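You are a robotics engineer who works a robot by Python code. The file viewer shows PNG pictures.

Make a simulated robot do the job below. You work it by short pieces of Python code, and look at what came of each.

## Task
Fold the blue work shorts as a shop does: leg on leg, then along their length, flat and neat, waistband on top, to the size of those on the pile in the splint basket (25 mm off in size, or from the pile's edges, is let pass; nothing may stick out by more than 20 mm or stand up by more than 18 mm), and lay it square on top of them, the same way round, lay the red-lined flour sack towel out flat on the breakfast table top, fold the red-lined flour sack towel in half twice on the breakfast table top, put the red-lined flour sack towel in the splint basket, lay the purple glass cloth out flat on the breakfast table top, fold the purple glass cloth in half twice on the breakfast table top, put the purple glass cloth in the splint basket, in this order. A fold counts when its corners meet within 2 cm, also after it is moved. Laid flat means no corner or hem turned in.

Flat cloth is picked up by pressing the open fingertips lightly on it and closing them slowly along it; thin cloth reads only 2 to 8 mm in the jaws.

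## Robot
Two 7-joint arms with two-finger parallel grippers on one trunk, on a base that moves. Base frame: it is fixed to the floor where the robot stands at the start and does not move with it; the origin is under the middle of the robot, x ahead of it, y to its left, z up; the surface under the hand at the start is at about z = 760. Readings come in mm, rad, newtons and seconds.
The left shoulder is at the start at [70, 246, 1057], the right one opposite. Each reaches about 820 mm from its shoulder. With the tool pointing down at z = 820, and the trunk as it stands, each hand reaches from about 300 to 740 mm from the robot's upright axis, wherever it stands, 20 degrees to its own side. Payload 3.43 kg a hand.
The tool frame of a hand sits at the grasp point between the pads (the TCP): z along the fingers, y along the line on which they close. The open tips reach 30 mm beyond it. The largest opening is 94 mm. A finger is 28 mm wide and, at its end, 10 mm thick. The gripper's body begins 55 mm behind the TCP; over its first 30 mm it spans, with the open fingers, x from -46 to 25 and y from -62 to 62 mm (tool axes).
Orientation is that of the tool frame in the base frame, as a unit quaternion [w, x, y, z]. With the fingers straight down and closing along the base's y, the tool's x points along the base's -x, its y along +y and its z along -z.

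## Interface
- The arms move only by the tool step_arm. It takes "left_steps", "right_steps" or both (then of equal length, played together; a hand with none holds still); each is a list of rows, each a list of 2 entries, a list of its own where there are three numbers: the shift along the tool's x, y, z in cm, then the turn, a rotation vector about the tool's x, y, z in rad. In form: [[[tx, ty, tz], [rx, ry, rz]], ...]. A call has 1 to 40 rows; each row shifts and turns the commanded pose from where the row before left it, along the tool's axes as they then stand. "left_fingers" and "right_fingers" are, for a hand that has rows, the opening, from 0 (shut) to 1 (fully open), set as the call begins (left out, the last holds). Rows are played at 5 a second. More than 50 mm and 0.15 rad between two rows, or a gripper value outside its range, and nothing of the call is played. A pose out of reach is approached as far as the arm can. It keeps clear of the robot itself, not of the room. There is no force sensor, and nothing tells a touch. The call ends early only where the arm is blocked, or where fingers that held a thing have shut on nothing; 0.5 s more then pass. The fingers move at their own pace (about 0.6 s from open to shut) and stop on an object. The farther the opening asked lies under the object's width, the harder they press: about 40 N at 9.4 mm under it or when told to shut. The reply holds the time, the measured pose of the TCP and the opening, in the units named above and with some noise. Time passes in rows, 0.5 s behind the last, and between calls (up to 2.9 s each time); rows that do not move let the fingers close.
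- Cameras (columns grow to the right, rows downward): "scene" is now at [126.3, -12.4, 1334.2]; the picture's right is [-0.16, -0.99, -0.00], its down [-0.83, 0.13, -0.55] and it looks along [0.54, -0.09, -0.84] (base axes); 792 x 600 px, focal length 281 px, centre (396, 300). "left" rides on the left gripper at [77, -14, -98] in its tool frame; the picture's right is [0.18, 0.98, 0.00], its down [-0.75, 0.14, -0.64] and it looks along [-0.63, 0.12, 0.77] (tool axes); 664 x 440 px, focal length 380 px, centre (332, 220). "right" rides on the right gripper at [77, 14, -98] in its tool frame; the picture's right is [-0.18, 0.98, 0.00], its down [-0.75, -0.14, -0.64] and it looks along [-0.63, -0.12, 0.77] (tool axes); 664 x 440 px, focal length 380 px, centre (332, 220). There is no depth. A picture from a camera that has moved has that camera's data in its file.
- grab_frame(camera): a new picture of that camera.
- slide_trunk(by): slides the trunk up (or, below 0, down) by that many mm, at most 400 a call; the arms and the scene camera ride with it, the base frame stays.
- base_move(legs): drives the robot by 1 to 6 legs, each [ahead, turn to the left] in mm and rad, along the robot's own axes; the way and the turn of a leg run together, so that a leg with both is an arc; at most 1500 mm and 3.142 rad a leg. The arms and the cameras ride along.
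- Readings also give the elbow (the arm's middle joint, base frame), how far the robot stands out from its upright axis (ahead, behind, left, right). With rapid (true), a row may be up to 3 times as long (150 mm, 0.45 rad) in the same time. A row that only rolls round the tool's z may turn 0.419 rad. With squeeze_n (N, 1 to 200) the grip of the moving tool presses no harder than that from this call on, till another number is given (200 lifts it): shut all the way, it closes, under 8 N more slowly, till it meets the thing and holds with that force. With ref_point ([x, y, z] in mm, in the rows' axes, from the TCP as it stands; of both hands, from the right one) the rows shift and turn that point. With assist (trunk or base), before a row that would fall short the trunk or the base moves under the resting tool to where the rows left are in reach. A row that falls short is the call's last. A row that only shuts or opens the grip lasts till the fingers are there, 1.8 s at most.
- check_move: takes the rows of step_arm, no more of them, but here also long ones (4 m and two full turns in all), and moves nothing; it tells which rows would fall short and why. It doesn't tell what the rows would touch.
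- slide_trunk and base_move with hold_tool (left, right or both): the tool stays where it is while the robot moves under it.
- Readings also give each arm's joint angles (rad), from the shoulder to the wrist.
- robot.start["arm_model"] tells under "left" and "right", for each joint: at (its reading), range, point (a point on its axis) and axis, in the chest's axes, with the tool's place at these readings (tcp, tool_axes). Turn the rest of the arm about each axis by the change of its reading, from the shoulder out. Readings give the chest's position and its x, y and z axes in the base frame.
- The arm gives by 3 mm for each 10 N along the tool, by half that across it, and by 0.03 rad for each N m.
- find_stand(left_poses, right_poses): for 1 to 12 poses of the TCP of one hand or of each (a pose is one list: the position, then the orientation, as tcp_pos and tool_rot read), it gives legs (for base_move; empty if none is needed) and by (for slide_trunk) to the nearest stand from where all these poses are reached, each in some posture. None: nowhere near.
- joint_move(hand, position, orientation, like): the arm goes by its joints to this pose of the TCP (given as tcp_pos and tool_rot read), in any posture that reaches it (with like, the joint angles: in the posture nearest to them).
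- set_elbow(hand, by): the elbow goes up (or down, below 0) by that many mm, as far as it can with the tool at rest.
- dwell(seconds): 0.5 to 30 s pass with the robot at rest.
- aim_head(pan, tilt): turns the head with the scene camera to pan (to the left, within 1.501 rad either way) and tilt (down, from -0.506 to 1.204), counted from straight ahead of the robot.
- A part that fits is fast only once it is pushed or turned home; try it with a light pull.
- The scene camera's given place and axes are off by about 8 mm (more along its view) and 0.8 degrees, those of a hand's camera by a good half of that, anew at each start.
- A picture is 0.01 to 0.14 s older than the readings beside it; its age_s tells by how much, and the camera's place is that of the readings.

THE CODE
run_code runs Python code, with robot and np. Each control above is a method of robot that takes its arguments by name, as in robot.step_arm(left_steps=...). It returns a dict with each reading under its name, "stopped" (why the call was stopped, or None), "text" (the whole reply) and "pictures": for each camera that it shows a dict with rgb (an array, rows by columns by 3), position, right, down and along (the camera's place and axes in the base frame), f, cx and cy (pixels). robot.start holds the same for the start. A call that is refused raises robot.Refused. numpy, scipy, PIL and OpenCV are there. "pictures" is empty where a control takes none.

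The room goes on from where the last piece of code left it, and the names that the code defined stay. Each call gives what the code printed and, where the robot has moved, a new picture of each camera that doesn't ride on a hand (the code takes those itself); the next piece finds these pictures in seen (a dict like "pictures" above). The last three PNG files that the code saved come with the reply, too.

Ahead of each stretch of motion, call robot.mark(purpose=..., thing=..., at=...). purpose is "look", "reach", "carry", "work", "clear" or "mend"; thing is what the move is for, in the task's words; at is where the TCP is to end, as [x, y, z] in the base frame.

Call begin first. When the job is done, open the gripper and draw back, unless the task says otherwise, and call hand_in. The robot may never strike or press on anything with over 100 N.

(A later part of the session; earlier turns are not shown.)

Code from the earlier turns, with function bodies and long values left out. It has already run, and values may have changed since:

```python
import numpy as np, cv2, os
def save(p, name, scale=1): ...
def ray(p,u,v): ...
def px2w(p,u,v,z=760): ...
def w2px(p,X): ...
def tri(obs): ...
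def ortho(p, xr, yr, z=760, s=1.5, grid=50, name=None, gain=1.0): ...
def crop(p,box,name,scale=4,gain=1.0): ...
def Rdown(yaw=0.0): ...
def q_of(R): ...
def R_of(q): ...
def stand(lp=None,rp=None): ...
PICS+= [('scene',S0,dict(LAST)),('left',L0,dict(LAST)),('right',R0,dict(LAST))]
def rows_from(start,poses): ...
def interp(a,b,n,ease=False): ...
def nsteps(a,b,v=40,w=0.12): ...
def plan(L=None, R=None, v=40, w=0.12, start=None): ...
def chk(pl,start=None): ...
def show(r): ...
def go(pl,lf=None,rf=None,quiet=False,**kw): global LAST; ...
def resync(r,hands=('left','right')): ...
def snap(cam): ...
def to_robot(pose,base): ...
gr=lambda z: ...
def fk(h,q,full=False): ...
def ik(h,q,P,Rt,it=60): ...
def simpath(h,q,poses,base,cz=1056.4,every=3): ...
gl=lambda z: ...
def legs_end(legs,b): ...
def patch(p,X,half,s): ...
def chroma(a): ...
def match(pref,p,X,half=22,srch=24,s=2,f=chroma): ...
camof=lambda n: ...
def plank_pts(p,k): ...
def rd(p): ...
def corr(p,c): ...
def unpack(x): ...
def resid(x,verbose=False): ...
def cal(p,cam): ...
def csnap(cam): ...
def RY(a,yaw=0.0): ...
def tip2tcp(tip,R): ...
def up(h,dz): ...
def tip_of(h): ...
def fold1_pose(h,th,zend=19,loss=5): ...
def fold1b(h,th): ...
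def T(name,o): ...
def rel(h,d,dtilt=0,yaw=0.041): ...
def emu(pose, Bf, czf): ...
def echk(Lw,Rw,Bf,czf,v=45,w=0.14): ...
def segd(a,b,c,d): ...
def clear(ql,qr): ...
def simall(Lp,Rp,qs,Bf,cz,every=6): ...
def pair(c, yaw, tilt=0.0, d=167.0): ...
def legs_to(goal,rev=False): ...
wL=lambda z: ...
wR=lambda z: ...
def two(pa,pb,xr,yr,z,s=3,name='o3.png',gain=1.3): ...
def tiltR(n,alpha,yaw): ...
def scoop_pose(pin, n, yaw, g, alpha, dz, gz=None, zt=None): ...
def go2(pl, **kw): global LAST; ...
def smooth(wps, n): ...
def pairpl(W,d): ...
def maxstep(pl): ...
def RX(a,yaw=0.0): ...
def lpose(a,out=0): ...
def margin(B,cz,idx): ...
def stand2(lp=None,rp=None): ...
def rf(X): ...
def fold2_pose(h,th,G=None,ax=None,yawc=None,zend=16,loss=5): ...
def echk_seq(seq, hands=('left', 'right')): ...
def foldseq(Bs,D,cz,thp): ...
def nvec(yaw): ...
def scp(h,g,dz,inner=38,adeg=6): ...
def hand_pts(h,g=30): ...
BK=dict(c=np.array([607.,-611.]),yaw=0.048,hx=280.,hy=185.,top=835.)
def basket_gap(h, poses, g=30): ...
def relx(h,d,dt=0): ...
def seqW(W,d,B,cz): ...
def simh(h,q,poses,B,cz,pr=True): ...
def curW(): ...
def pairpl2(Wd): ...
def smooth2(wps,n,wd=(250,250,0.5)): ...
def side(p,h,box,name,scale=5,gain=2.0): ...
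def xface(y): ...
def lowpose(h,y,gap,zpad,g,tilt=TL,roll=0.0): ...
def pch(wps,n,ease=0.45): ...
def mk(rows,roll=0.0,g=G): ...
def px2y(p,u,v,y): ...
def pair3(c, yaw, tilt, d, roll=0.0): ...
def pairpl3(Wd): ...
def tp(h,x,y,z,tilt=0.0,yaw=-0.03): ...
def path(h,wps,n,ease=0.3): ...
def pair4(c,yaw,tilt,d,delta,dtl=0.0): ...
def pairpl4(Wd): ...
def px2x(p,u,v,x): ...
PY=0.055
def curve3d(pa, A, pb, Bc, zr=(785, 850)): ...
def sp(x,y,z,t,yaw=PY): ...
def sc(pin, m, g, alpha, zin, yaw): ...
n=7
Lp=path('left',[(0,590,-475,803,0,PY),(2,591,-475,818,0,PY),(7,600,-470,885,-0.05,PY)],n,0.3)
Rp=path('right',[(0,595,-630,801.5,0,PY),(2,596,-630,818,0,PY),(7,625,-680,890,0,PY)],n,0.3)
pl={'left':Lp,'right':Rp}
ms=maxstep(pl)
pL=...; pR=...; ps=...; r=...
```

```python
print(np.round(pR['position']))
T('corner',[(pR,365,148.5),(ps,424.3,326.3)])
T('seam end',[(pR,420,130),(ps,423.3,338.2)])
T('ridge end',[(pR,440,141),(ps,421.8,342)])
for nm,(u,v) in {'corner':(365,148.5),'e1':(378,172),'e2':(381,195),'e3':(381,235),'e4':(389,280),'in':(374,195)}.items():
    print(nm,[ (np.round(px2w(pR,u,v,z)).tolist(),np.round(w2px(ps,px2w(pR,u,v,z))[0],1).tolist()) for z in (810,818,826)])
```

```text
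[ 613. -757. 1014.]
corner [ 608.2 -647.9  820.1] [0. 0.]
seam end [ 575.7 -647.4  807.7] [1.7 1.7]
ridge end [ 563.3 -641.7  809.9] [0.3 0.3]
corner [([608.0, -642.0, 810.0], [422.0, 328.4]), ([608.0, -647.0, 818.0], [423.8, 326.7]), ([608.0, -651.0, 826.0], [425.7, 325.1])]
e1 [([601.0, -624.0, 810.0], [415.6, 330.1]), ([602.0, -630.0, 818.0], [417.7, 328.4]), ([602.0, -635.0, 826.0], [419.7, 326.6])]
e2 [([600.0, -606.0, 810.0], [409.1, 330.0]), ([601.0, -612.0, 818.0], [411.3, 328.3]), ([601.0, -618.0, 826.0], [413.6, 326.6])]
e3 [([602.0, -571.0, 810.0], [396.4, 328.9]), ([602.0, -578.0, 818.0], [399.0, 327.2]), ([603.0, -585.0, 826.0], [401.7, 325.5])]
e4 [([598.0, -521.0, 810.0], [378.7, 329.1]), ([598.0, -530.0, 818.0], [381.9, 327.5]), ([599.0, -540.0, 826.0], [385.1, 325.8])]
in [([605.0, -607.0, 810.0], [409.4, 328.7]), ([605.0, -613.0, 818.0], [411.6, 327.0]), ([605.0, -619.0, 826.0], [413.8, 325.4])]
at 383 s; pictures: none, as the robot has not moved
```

```python
n=11
Rp=path('right',[(0,625,-680,890,0,PY),(5,592,-630,834,0,PY),(8,596,-625,810,0,PY),(10,599,-625,803,0,PY),(11,600,-625,800.8,0,PY)],n,0.2)
pl={'right':Rp}
ms=maxstep(pl); print(ms); r=chk(pl)
if 'every row' in r['text'] and ms['right'][1]<0.149:
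    robot.mark(purpose='work',thing='blue work shorts',at=[600,-625,831])
    r=go2(pl)
    r=robot.dwell(seconds=22); LAST=r
    ps=csnap('scene'); pR=csnap('right')
    save(pR,'R.png',1.5); ortho(ps,(280,720),(-1400,-780),z=775,s=2,name='o.png',gain=1.3)
```

```text
{'right': (np.float64(18.9), np.float64(0.0))}
every row is in reach
t 385.5 stopped None base [13.7, -608.6, 0.064] chest z 1151
 left [ 597.2 -470.6  915.8] err [-1.3 -0.5  0.8] rot err 0.005 w 0.0 j [1.36 0.41 1.74 1.31 0.71 1.91 1.82] elbow [336.0, -249.0, 1100.0]
 right [ 599.5 -625.   833.4] err [-0.5  0.   2.6] rot err 0.002 w 0.0 j [ 1.66  0.17  1.    1.13 -0.86 -1.32 -0.33] elbow [395.0, -853.0, 1161.0]
at 408 s; pictures: scene, R.png, o.png
```

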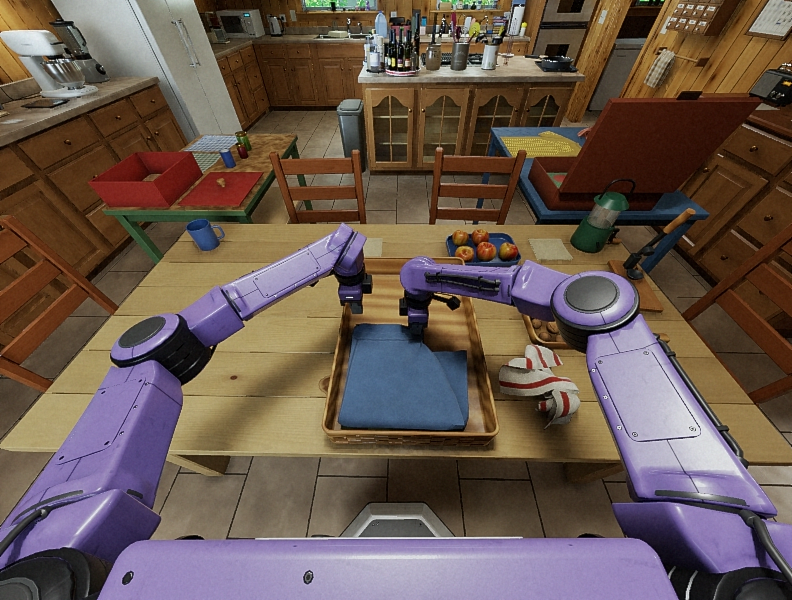

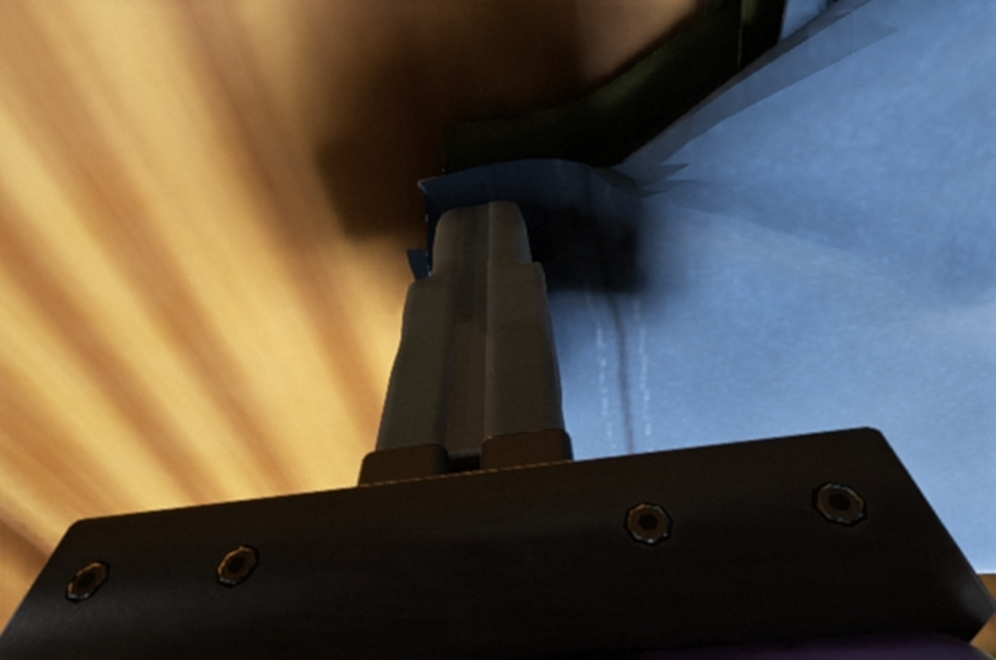

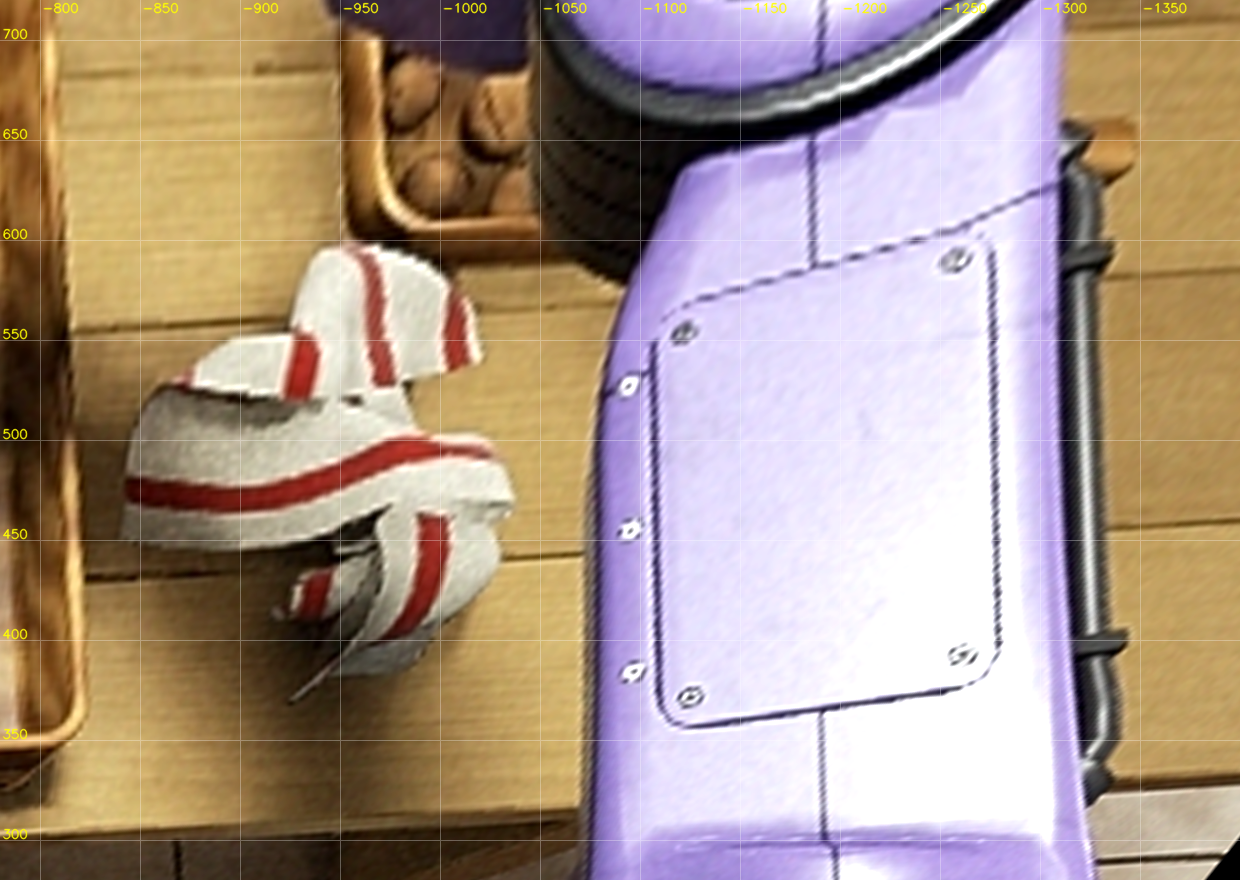

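```python
n=8
Rp=path('right',[(0,600,-625,800.8,0,PY),(2,600,-626,818,0,PY),(5,592,-690,872,0,PY),(8,575,-765,885,0,PY)],n,0.3)
pl={'right':Rp}
ms=maxstep(pl); print(ms); r=chk(pl)
if 'every row' in r['text'] and ms['right'][1]<0.149:
    robot.mark(purpose='clear',thing='blue work shorts',at=[575,-765,915])
    r=go2(pl)
    ps=csnap('scene'); pR=csnap('right'); pL=csnap('left')
    save(pR,'R.png',1.5); crop(ps,(395,315,485,440),'S.png',8,1.5)
```

```text
{'right': (np.float64(38.4), np.float64(0.0))}
every row is in reach
t 409.7 stopped None base [13.7, -608.6, 0.064] chest z 1152
 left [ 597.9 -470.3  915.3] err [-0.6 -0.2  0.3] rot err 0.005 w 0.0 j [1.36 0.41 1.74 1.31 0.71 1.91 1.82] elbow [336.0, -249.0, 1100.0]
 right [ 575.3 -765.4  915.9] err [ 0.3 -0.4  0.9] rot err 0.003 w 0.0 j [ 1.94  0.64  0.94  1.59 -0.87 -1.4  -0.37] elbow [350.0, -985.0, 1224.0]
at 410 s; pictures: scene, R.png, S.png
```

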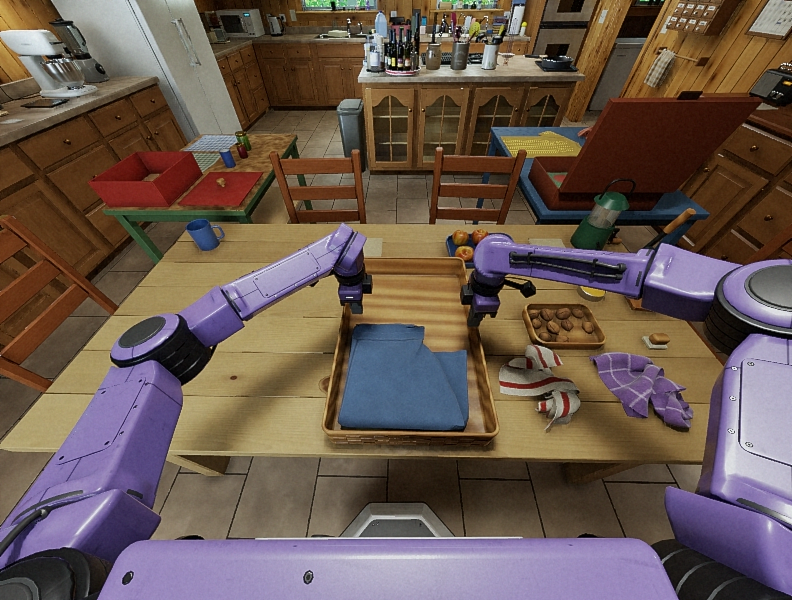

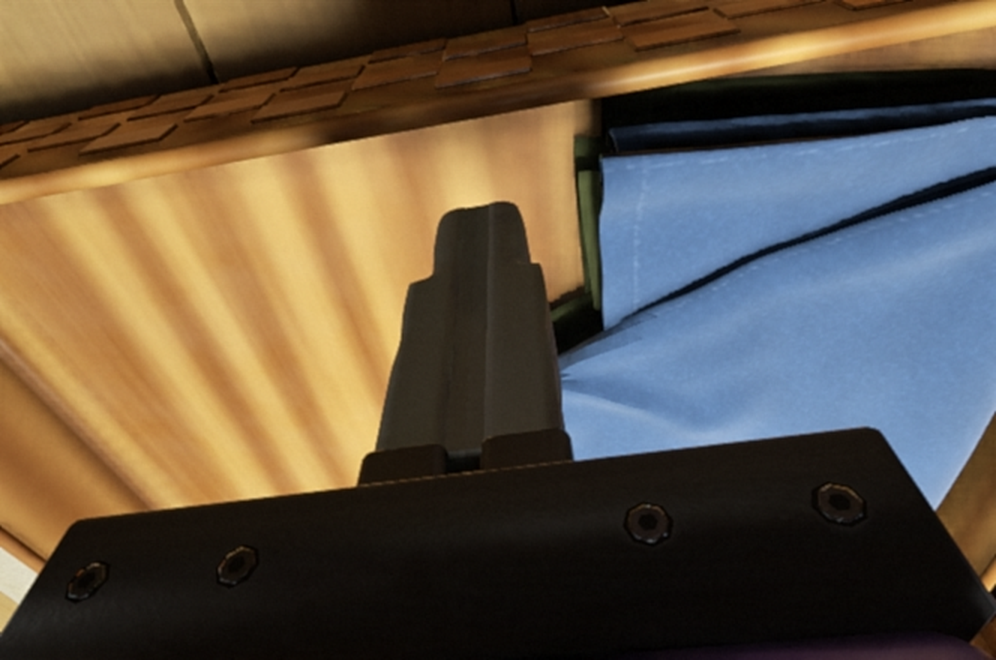

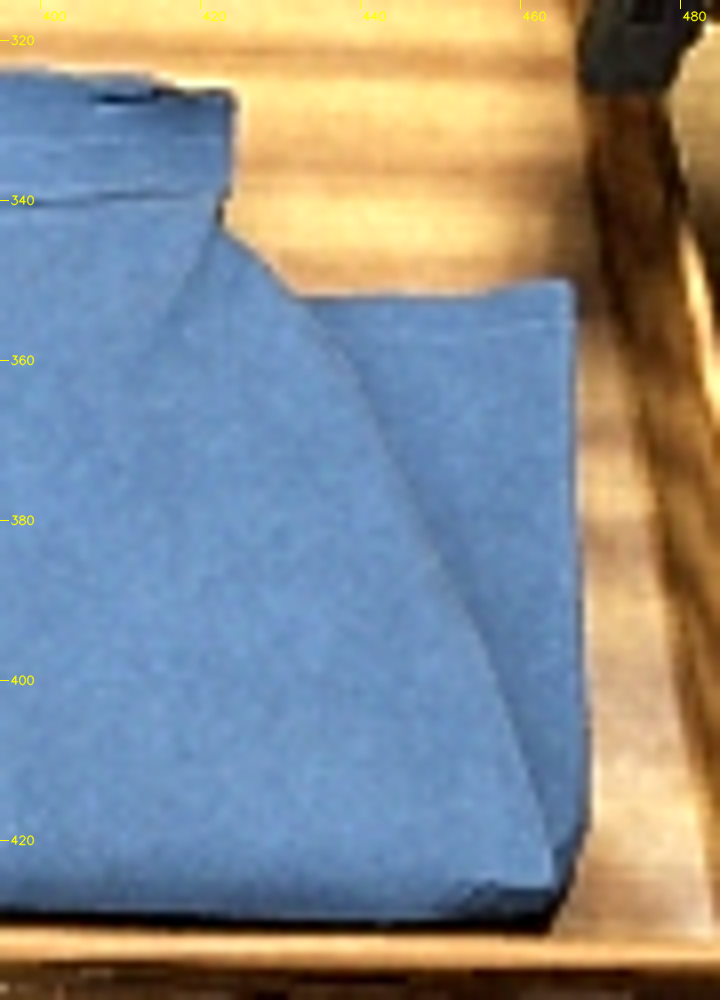

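```python
T('hem corner',[(pR,402,104),(ps,466.7,350)])
T('hem/top cross',[(pR,402,220),(ps,431.5,352)])
print(np.round(px2w(pR,406,86,801)),np.round(px2w(pR,383,91,796)),np.round(px2w(pR,386,113,796)))
crop(pR,(360,40,664,180),'R.png',3,2.2)
crop(ps,(490,335,700,440),'S.png',6,1.3)
```

```text
hem corner [ 539.1 -758.3  820.7] [1.2 1.2]
hem/top cross [ 537.5 -667.9  805.1] [0.2 0.2]
[ 534. -761.  801.] [ 546. -757.  796.] [ 545. -744.  796.]
at 410 s; pictures: R.png, S.png
```

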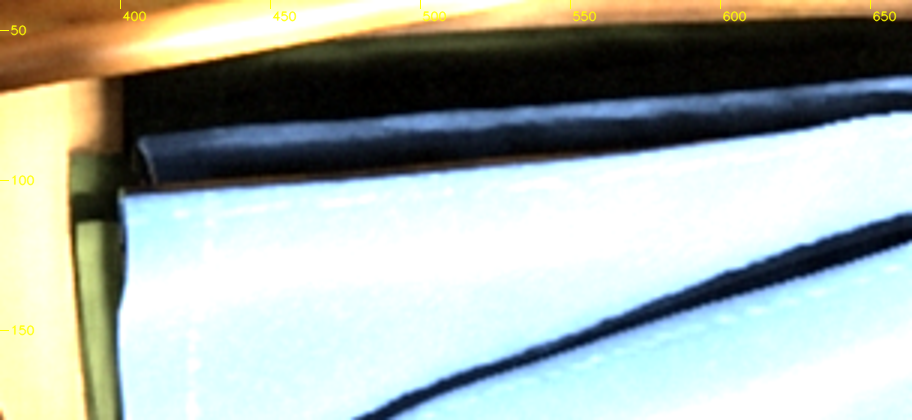

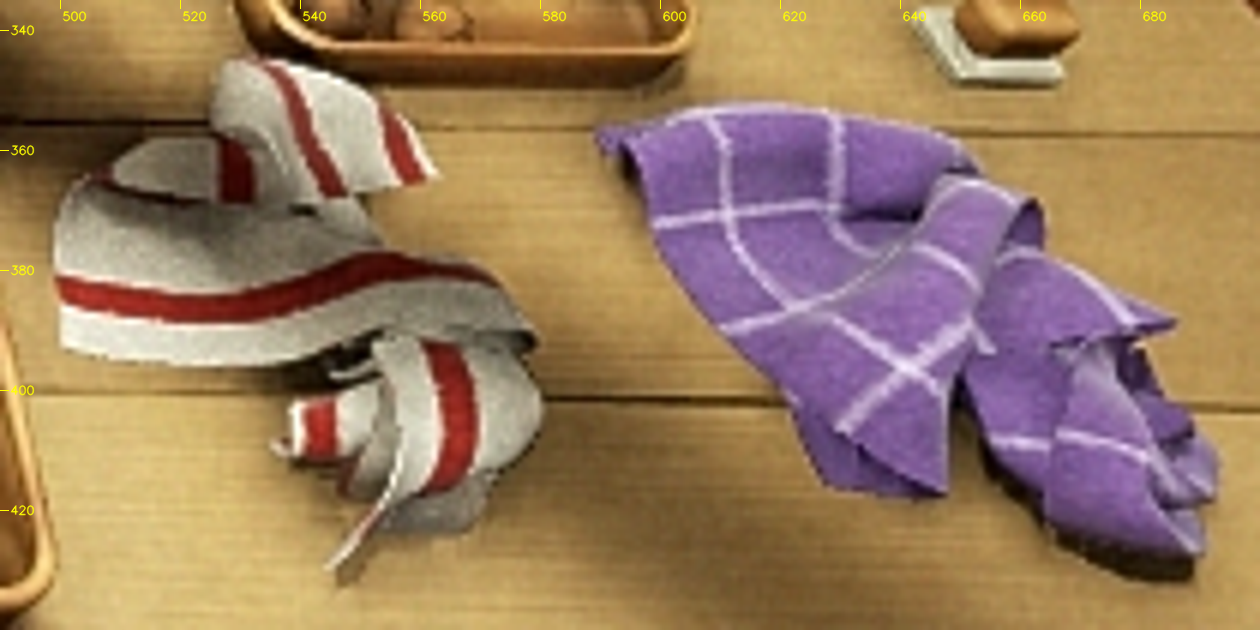

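```python
n=12
Rp=path('right',[(0,575,-765,885,0,PY),(4,520,-732,850,0,PY),(7,506,-731,818,0,PY),(10,505,-743,804,0,PY),(11,505,-745,801,0,PY)],n,0.2)
pl={'right':Rp}
ms=maxstep(pl); print(ms); r=chk(pl); print(basket_gap('right',Rp,42))
if 'every row' in r['text'] and ms['right'][1]<0.149:
    robot.mark(purpose='work',thing='blue work shorts',at=[505,-745,831])
    r=go2(pl,rf=42/94)
    pR=csnap('right'); save(pR,'R.png',1.5)
```

```text
{'right': (np.float64(18.1), np.float64(0.0))}
every row is in reach
(np.float64(36.8), np.float64(801.0))
t 412.4 stopped None base [13.7, -608.6, 0.064] chest z 1150
 left [ 597.6 -470.2  915.6] err [-0.9 -0.1  0.6] rot err 0.005 w 0.0 j [1.37 0.41 1.74 1.31 0.71 1.92 1.82] elbow [336.0, -249.0, 1099.0]
 right [ 505.5 -743.9  832.9] err [0.5 1.1 1.9] rot err 0.003 w 42.5 j [ 1.85  0.65  0.86  1.81 -1.14 -1.18 -0.18] elbow [354.0, -987.0, 1199.0]
at 412 s; pictures: scene, R.png
```

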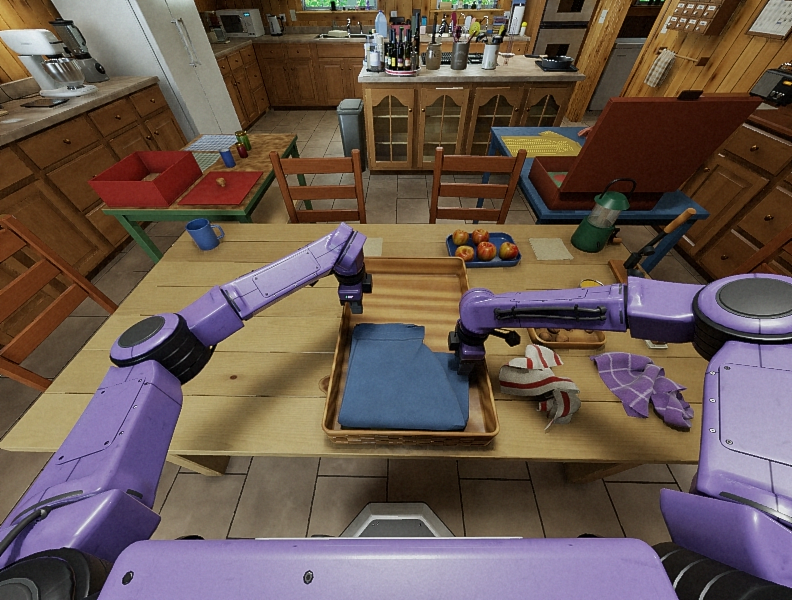

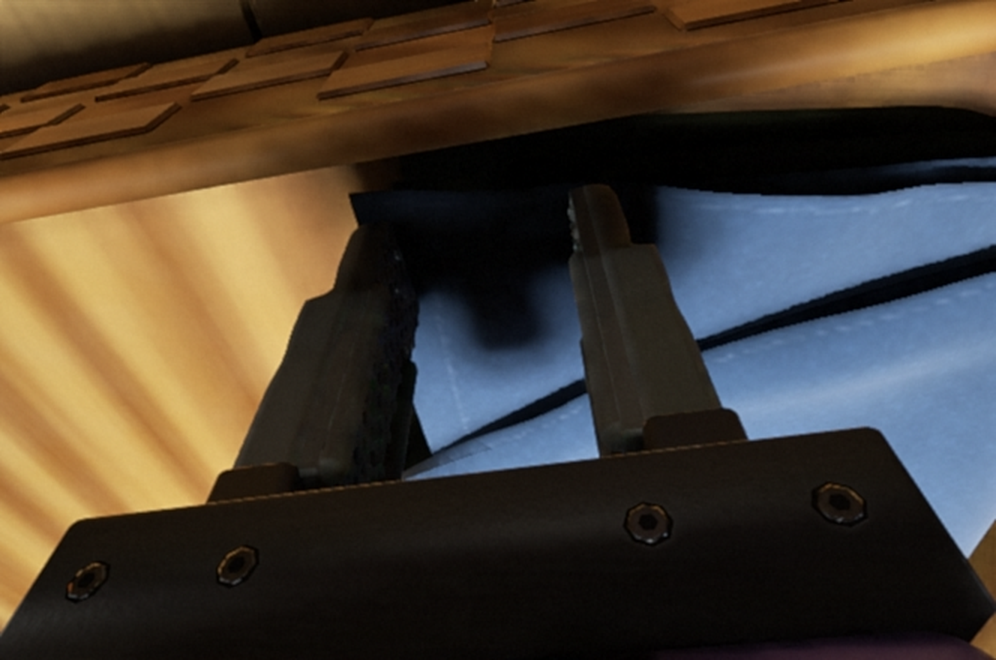

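```python
r=robot.dwell(seconds=12); LAST=r
n=7
Rp=path('right',[(0,505,-745,801,0,PY),(2,505,-746,820,0,PY),(5,492,-765,880,0,PY),(7,470,-800,905,0,PY)],n,0.3)
pl={'right':Rp}
ms=maxstep(pl); print(ms); r=chk(pl); print(basket_gap('right',Rp,42))
if 'every row' in r['text'] and ms['right'][1]<0.149:
    robot.mark(purpose='clear',thing='blue work shorts',at=[470,-800,935])
    r=go2(pl)
    ps=csnap('scene'); pR=csnap('right'); pL=csnap('left')
    save(pR,'R.png',1.5); crop(ps,(395,315,485,440),'S.png',8,1.5)
```

```text
{'right': (np.float64(28.1), np.float64(0.0))}
every row is in reach
(np.float64(29.3), np.float64(806.8))
t 426.5 stopped None base [13.7, -608.6, 0.064] chest z 1150
 left [ 597.9 -470.4  915.3] err [-0.6 -0.3  0.3] rot err 0.005 w 0.0 j [1.37 0.41 1.74 1.31 0.71 1.92 1.82] elbow [336.0, -249.0, 1099.0]
 right [ 470.7 -799.8  935.4] err [0.7 0.2 0.4] rot err 0.003 w 42.5 j [ 2.17  0.94  0.82  2.08 -0.97 -1.42 -0.18] elbow [286.0, -1056.0, 1240.9]
at 427 s; pictures: scene, R.png, S.png
```

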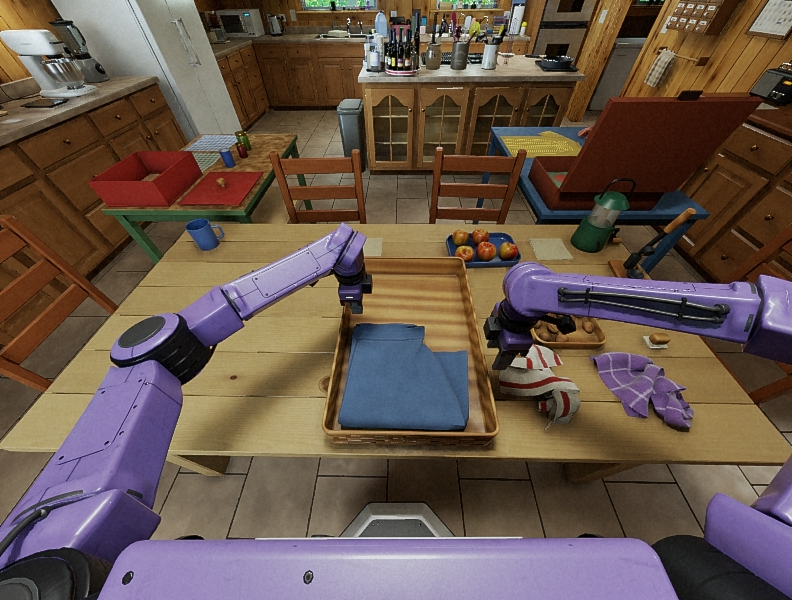

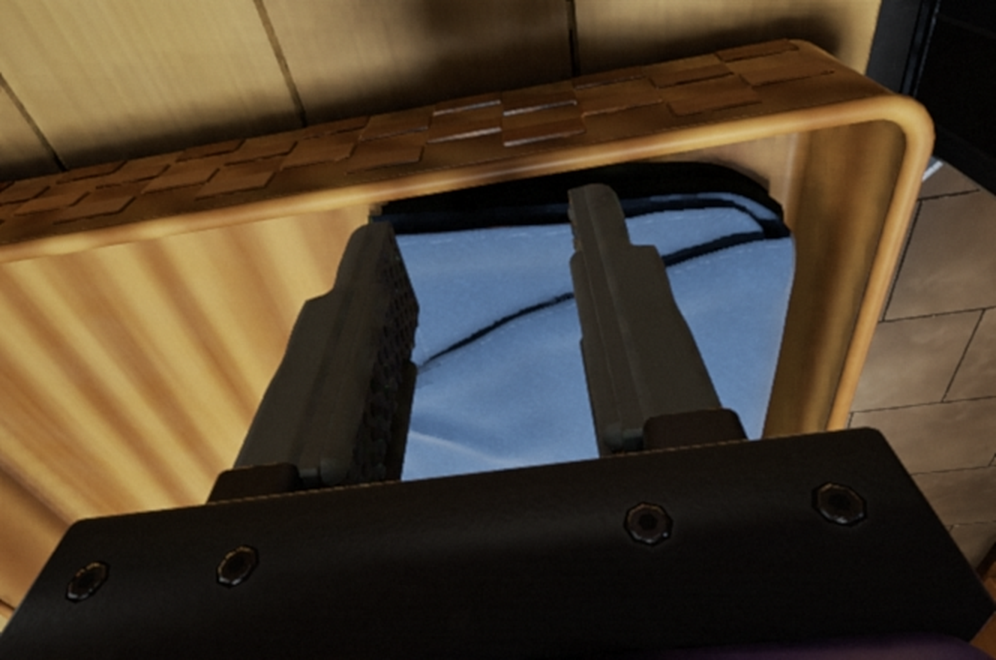

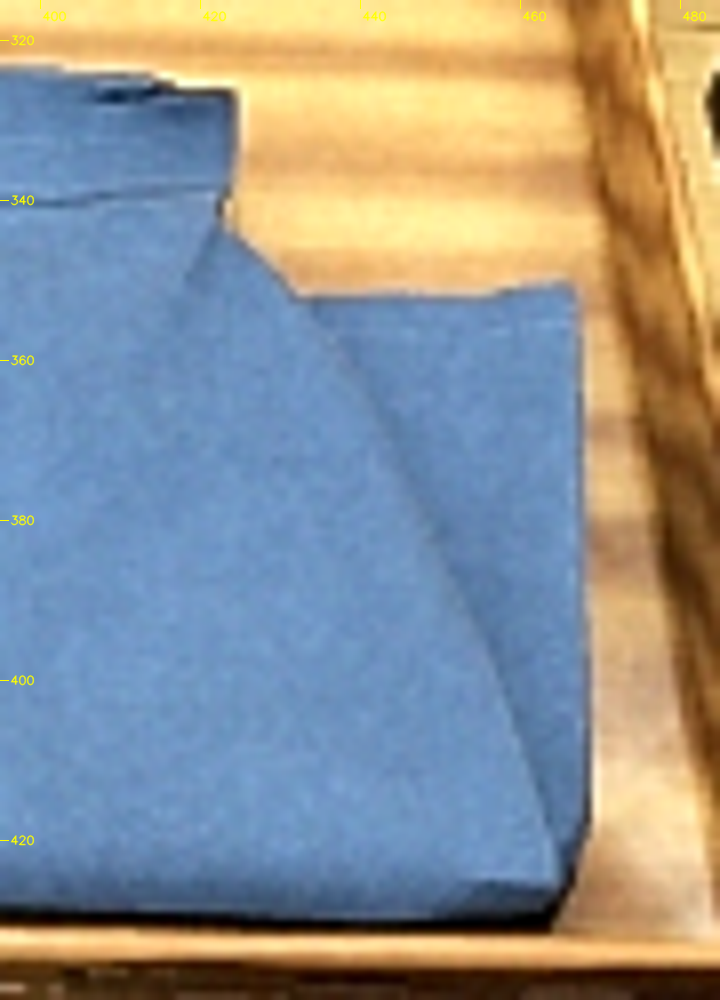

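```python
crop(pR,(240,100,560,220),'R.png',4,1.8)
print(np.round(pR['position']))
for z in (808,812,816,820):
    X=px2w(ps,467.2,350.4,z); print(z,np.round(X),np.round(w2px(pR,X)[0],1))
for z in (808,812,816,820):
    X=px2w(ps,467.6,375,z); print(z,np.round(X),np.round(w2px(pR,X)[0],1))
for z in (808,812,816,820):
    X=px2w(ps,465,425,z); print(z,np.round(X),np.round(w2px(pR,X)[0],1))
```

```text
[ 459. -876. 1028.]
808 [ 546. -762.  808.] [223.8 152.2]
812 [ 544. -761.  812.] [226.5 156.2]
816 [ 541. -760.  816.] [229.4 160.2]
820 [ 539. -759.  820.] [232.3 164.3]
808 [ 476. -756.  808.] [331.5 148. ]
812 [ 474. -755.  812.] [334.8 151.9]
816 [ 472. -754.  816.] [338.2 156. ]
820 [ 469. -753.  820.] [341.7 160.2]
808 [ 356. -738.  808.] [517.3 150.8]
812 [ 354. -738.  812.] [521.5 154.8]
816 [ 353. -737.  816.] [525.7 158.9]
820 [ 352. -736.  820.] [530.1 163. ]
at 427 s; pictures: R.png
```

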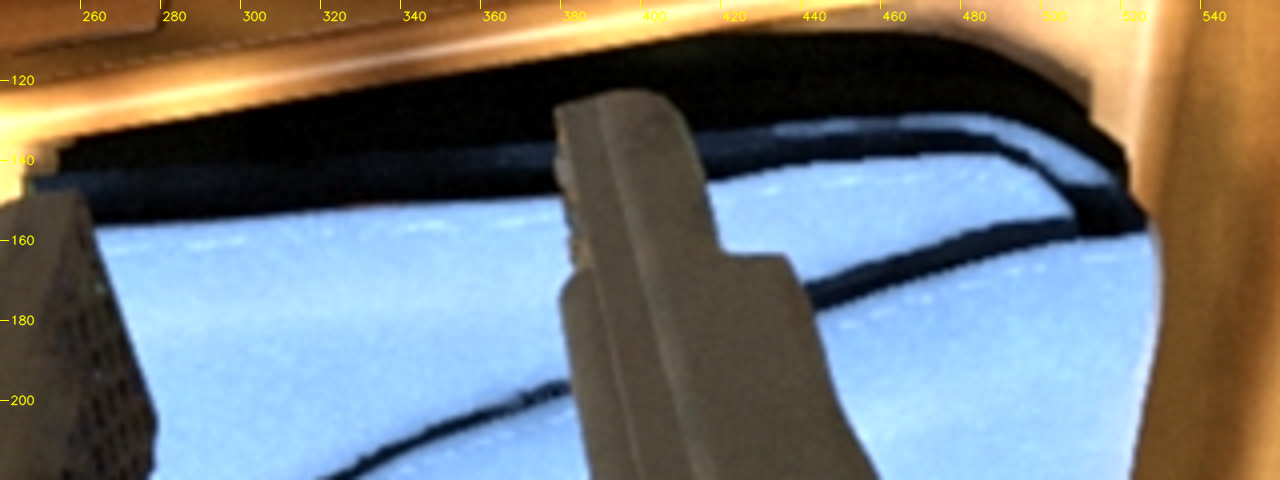

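```python
n=7
Rp=path('right',[(0,470,-800,905,0,PY),(7,420,-945,895,0,PY-0.5)],n,0.3)
pl={'right':Rp}
ms=maxstep(pl); print(ms); r=chk(pl)
if 'every row' in r['text'] and ms['right'][1]<0.149:
    robot.mark(purpose='reach',thing='red-lined flour sack towel',at=[420,-945,925])
    r=go2(pl,rf=0.6)
    ps=csnap('scene'); pR=csnap('right')
    save(pR,'R.png',2); crop(ps,(490,335,600,440),'S.png',8,1.3)
```

```text
{'right': (np.float64(25.6), np.float64(0.083))}
every row is in reach
t 428.5 stopped None base [13.7, -608.6, 0.064] chest z 1152
 left [ 597.8 -470.5  915.4] err [-0.7 -0.4  0.4] rot err 0.005 w 0.0 j [1.36 0.41 1.74 1.31 0.71 1.91 1.82] elbow [336.0, -249.0, 1100.0]
 right [ 420.8 -945.8  924.9] err [ 0.8 -0.8 -0.1] rot err 0.005 w 56.4 j [ 2.43  1.62  0.61  2.22 -1.09 -1.82  0.13] elbow [143.0, -1136.0, 1137.0]
at 429 s; pictures: scene, R.png, S.png
```

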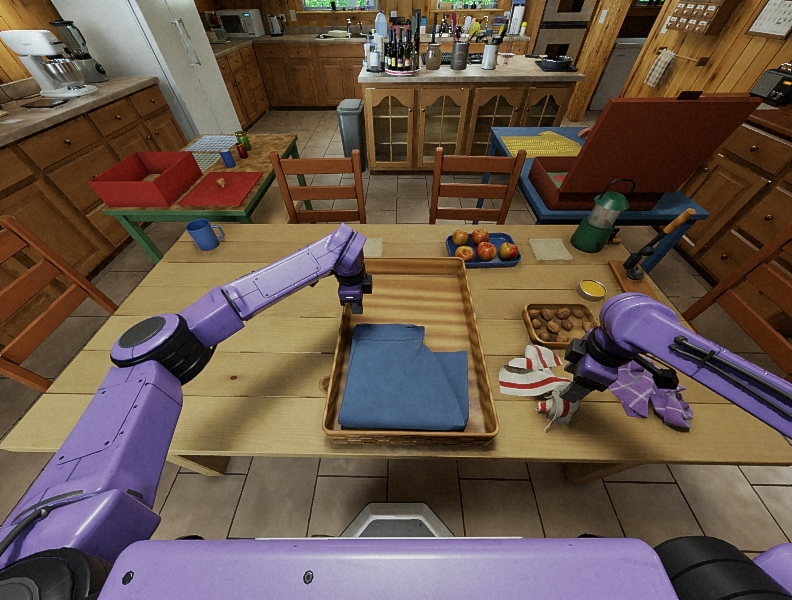

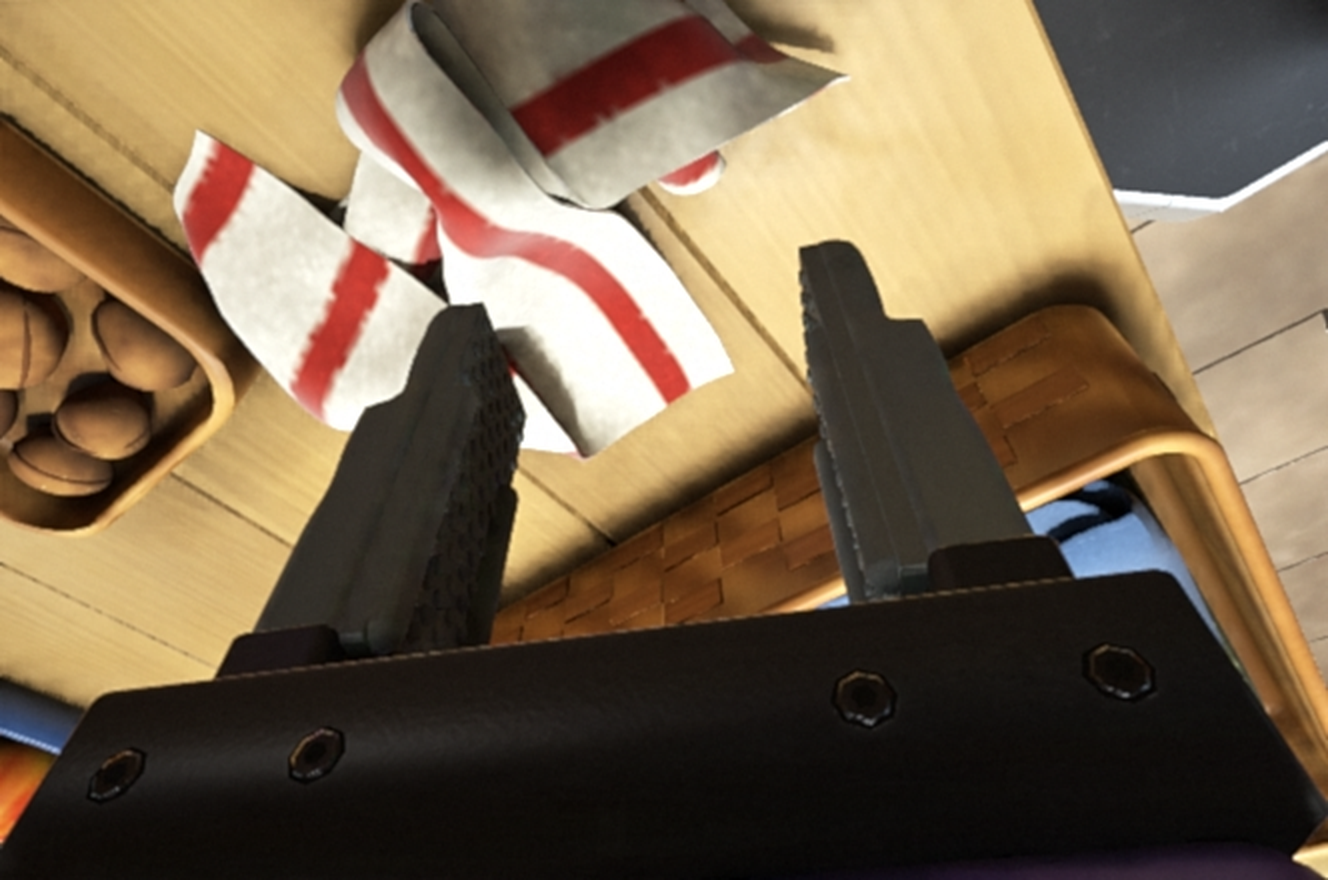

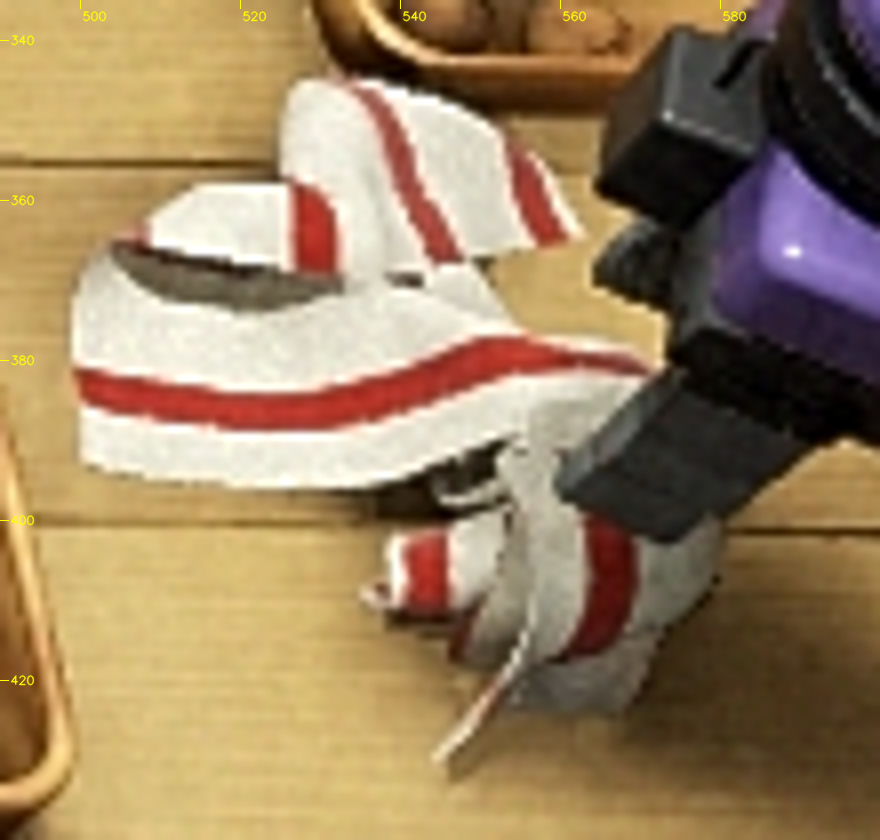

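```python
pR0=pR; ps0=ps
cN=T('near corner',[(pR,424.5,38.5),(ps,544.3,430.3)])
cL=T('left corner',[(pR,367,186),(ps,500,392.8)])
cF=T('far corner',[(pR,98,65),(ps,563,364.5)])
T('stripe1 end',[(pR,340,198),(ps,499.7,383.5)])
T('stripe5 end',[(pR,116,76),(ps,558.8,365.3)])
T('stripe4 end',[(pR,186,124),(ps,545.8,367.7)])
T('stripe2 end',[(pR,293,228),(ps,505,365.5)])
T('edge top',[(pR,300,104),(ps,552,391.5)])
crop(pR,(230,0,450,130),'R.png',5,1.2)
```

```text
near corner [ 366.7 -924.6  775.2] [0.3 0.3]
left corner [ 456.8 -844.8  759.1] [0.3 0.3]
far corner [  550.3 -1031.4   756.5] [0.3 0.3]
stripe1 end [ 481.7 -848.2  759.7] [0.4 0.4]
stripe5 end [  547.9 -1020.1   755.1] [0.3 0.3]
stripe4 end [ 525.7 -971.4  775.3] [1.4 1.4]
stripe2 end [ 520.  -861.5  785.5] [1. 1.]
edge top [ 441.  -947.7  815. ] [2. 2.]
at 429 s; pictures: R.png
```

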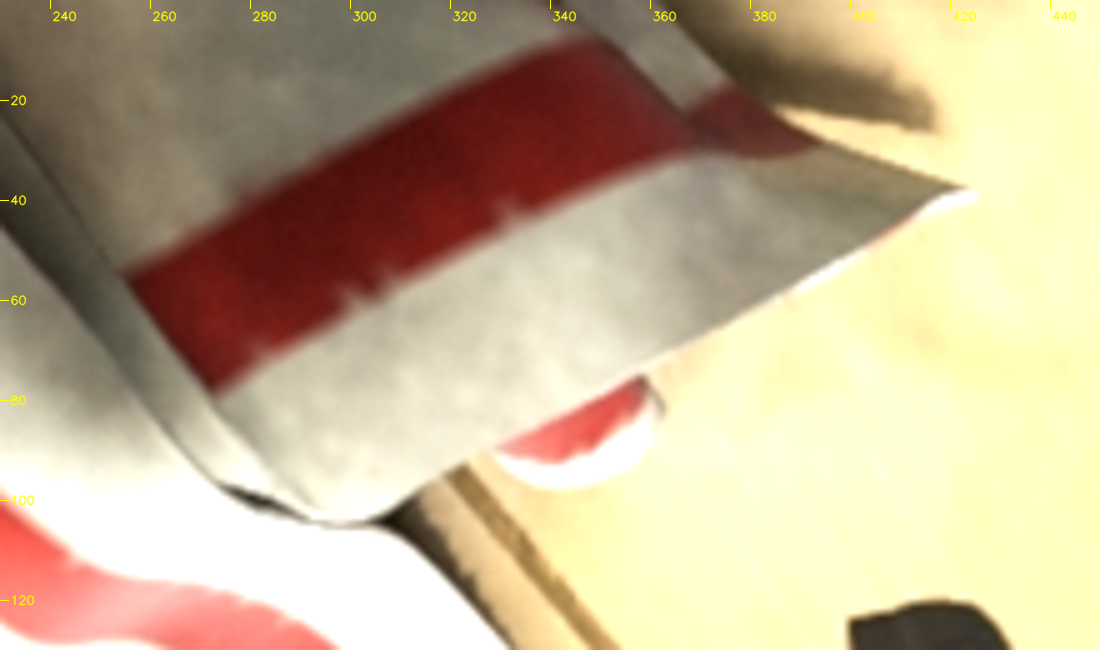

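```python
def ray(p,u,v):
    d=np.asarray(p['along'])+(u-p['cx'])/p['f']*np.asarray(p['right'])+(v-p['cy'])/p['f']*np.asarray(p['down'])
    return np.asarray(p['position'],float),d/np.linalg.norm(d)
o,d1=ray(ps0,544.3,430.3); _,d2=ray(ps0,555.3,416.5)
nfl=np.cross(d1,d2); nfl/=np.linalg.norm(nfl); print('normal',np.round(nfl,2))
def hit(p,u,v,P,n):
    o,d=ray(p,u,v); return o+d*((P-o)@n)/(d@n)
for nm,(u,v) in {'corner':(424.5,38.5),'long1':(400,52),'long2':(380,61.5),'long3':(360,71),'cross1':(408,33),'stripe a':(393,29),'stripe b':(377,17),'cross3':(362,2)}.items():
    X=hit(pR0,u,v,cN,nfl); print(nm,np.round(X,1),np.round(np.linalg.norm(X-cN),1),np.round(w2px(ps0,X)[0],1))
crop(ps0,(530,390,585,440),'S.png',16,1.5)
print(np.round(pR0['position']))
```

```text
normal [-0.72 -0.69  0.09]
corner [ 366.4 -924.4  774.2] 1.1 [544.2 430.7]
long1 [ 381.  -935.8  802.9] 33.1 [552.6 420.2]
long2 [ 390.8 -943.6  820.6] 54.7 [558.1 413.2]
long3 [ 399.3 -950.3  836. ] 73.6 [563.1 407. ]
cross1 [ 372.9 -931.6  770.2] 10.6 [545.9 428.5]
stripe a [ 379.1 -938.3  768.3] 19.7 [547.8 426.2]
stripe b [ 384.1 -945.6  751.8] 36.0 [547.6 426.4]
cross3 [ 388.5 -953.5  726.4] 60.7 [546.3 428.1]
[  374. -1007.  1017.]
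at 429 s; pictures: S.png
```

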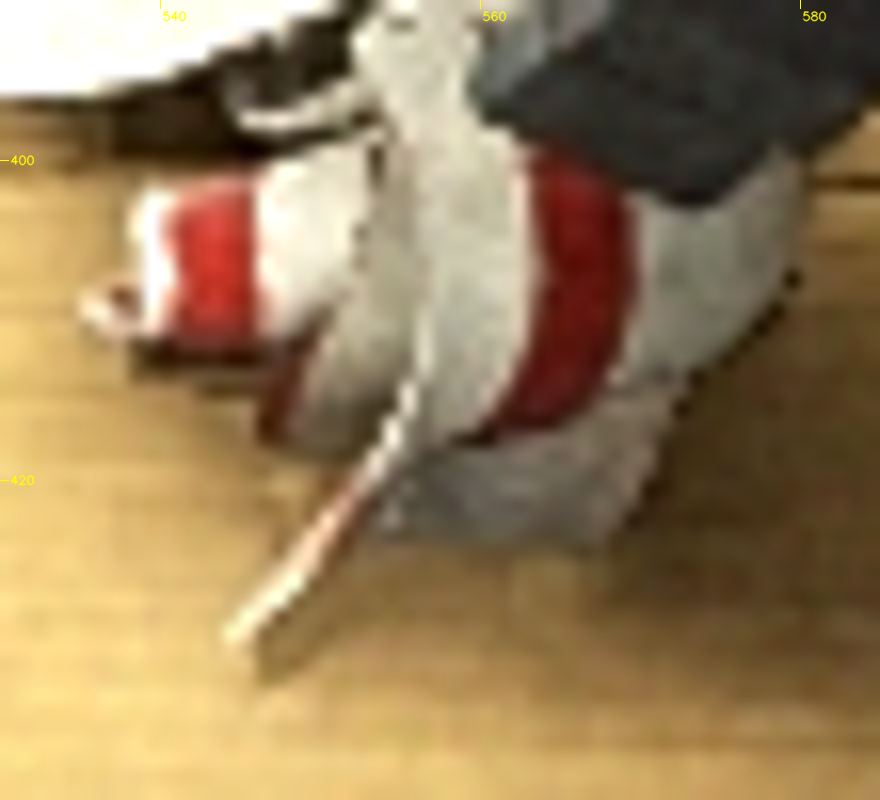

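```python
for h in ('left','right'):
    am=robot.start['arm_model'][h]
    print(h,[ (j['range']) for j in (am['joints'] if 'joints' in am else am)] if not isinstance(am,dict) or 'joints' in am else am.keys())
print(BK)
ortho(pR0,(400,560),(-960,-790),z=759,s=5,grid=25,name='o.png')
```

```text
left dict_keys(['at', 'range', 'point', 'axis', 'slides', 'tcp', 'tool_axes'])
right dict_keys(['at', 'range', 'point', 'axis', 'slides', 'tcp', 'tool_axes'])
{'c': array([ 607., -611.]), 'yaw': 0.048, 'hx': 283.0, 'hy': 185.0, 'top': 848.0}
at 429 s; pictures: o.png
```

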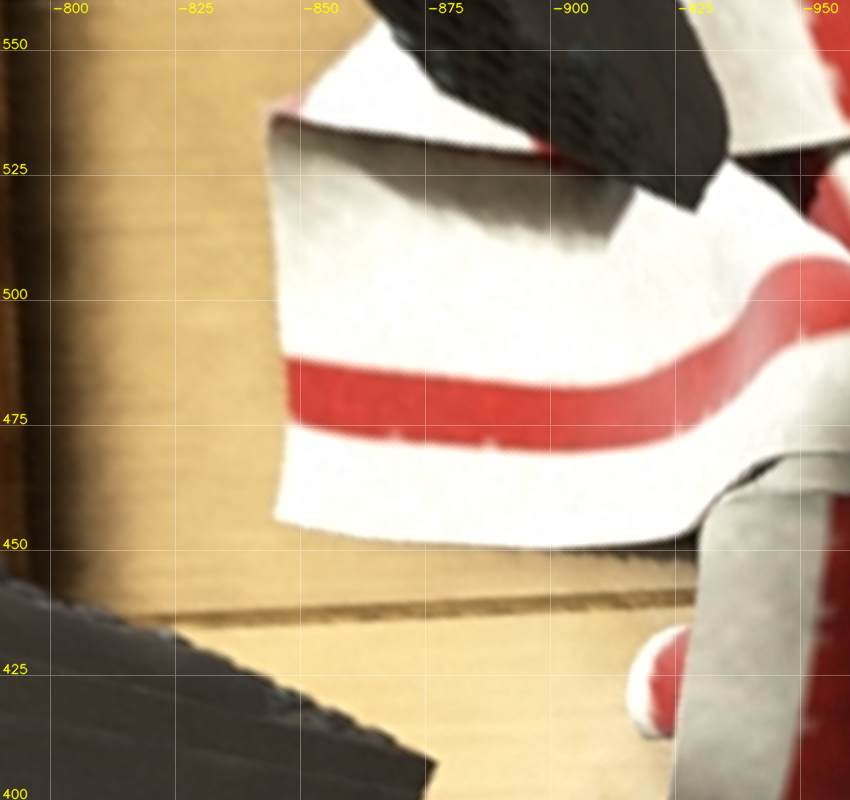

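```python
am=robot.start['arm_model']
print(np.round(am['left']['range'],2).tolist()); print(np.round(am['right']['range'],2).tolist())
b=LAST['robot x, y, heading']; print(b)
G=tp('left',460,-862,760,0,-0.14); H=tp('left',460,-862,860,0,-0.14)
print(basket_gap('left',[G,H],34))
for dth in (-0.3,-0.4,-0.5):
    Bf=(b[0],b[1],b[2]+dth)
    print(dth,echk_seq([({'left':H},Bf,1151),({'left':G},Bf,1151)],hands=('left',))[:300])
```

```text
[[-1.15, 2.97], [-0.4, 2.57], [-2.57, 2.57], [0.03, 2.51], [-2.86, 2.86], [-2.86, 2.86], [-3.0, 3.0]]
[[-1.15, 2.97], [-0.4, 2.57], [-2.57, 2.57], [0.03, 2.51], [-2.86, 2.86], [-2.86, 2.86], [-3.0, 3.0]]
[13.7, -608.6, 0.064]
(np.float64(17.5), np.float64(760.0))
-0.3 every row is in reach
-0.4 every row is in reach
-0.5 every row is in reach
at 429 s; pictures: scene
```

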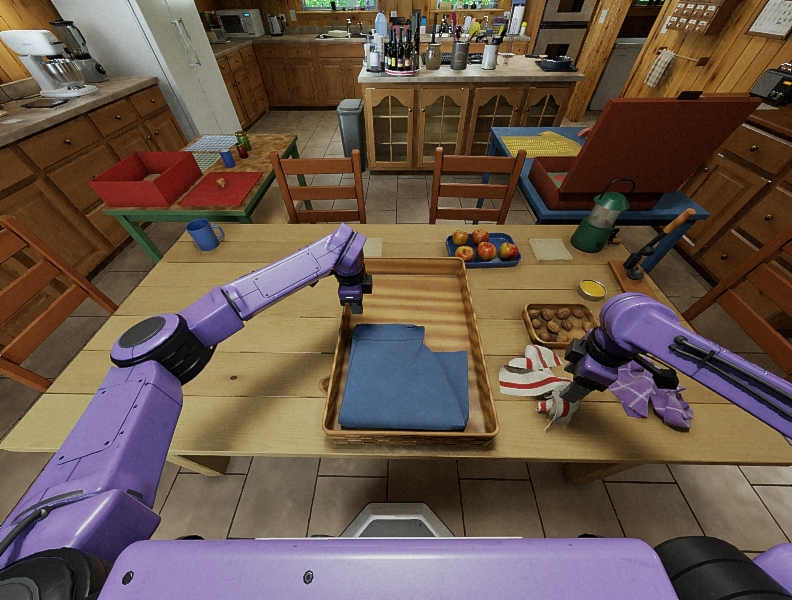

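```python
robot.mark(purpose='reach',thing='red-lined flour sack towel',at=[460,-862,790])
r=robot.base_move(legs=[[0,-0.36]]); LAST=r; resync(r); show(r)
pL=csnap('left'); ps=csnap('scene'); pR=csnap('right')
save(pL,'L.png',1.5); save(pR,'R.png',1.5)
t0=tip_of('left'); print(t0)
n=14
H=tp('left',460,-862,812,0,-0.14)
Lp=path('left',[(0,*t0,-0.05,PY-0.36),(6,490,-835,895,0,-0.18),(8,464,-860,868,0,-0.14),(10,460,-862,812,0,-0.14)],n,0.3)
pl={'left':Lp}; print(maxstep(pl),basket_gap('left',Lp,32)); r=chk(pl)
```

```text
t 430.2 stopped None base [14.6, -602.2, -0.281] chest z 1152
 left [ 609.2 -678.5  915.5] err [0. 0. 0.] rot err 0.000 w 0.0 j [1.36 0.41 1.74 1.31 0.71 1.91 1.81] elbow [439.0, -381.0, 1099.9]
 right [  279.2 -1063.5   925.7] err [0. 0. 0.] rot err 0.000 w 56.4 j [ 2.43  1.62  0.61  2.22 -1.09 -1.83  0.14] elbow [-46.0, -1147.0, 1138.0]
[ 610.7194163  -678.94485496  885.54180449]
{'left': (np.float64(26.4), np.float64(0.019))} (np.float64(34.0), np.float64(812.0))
every row is in reach
at 430 s; pictures: scene, L.png, R.png
```

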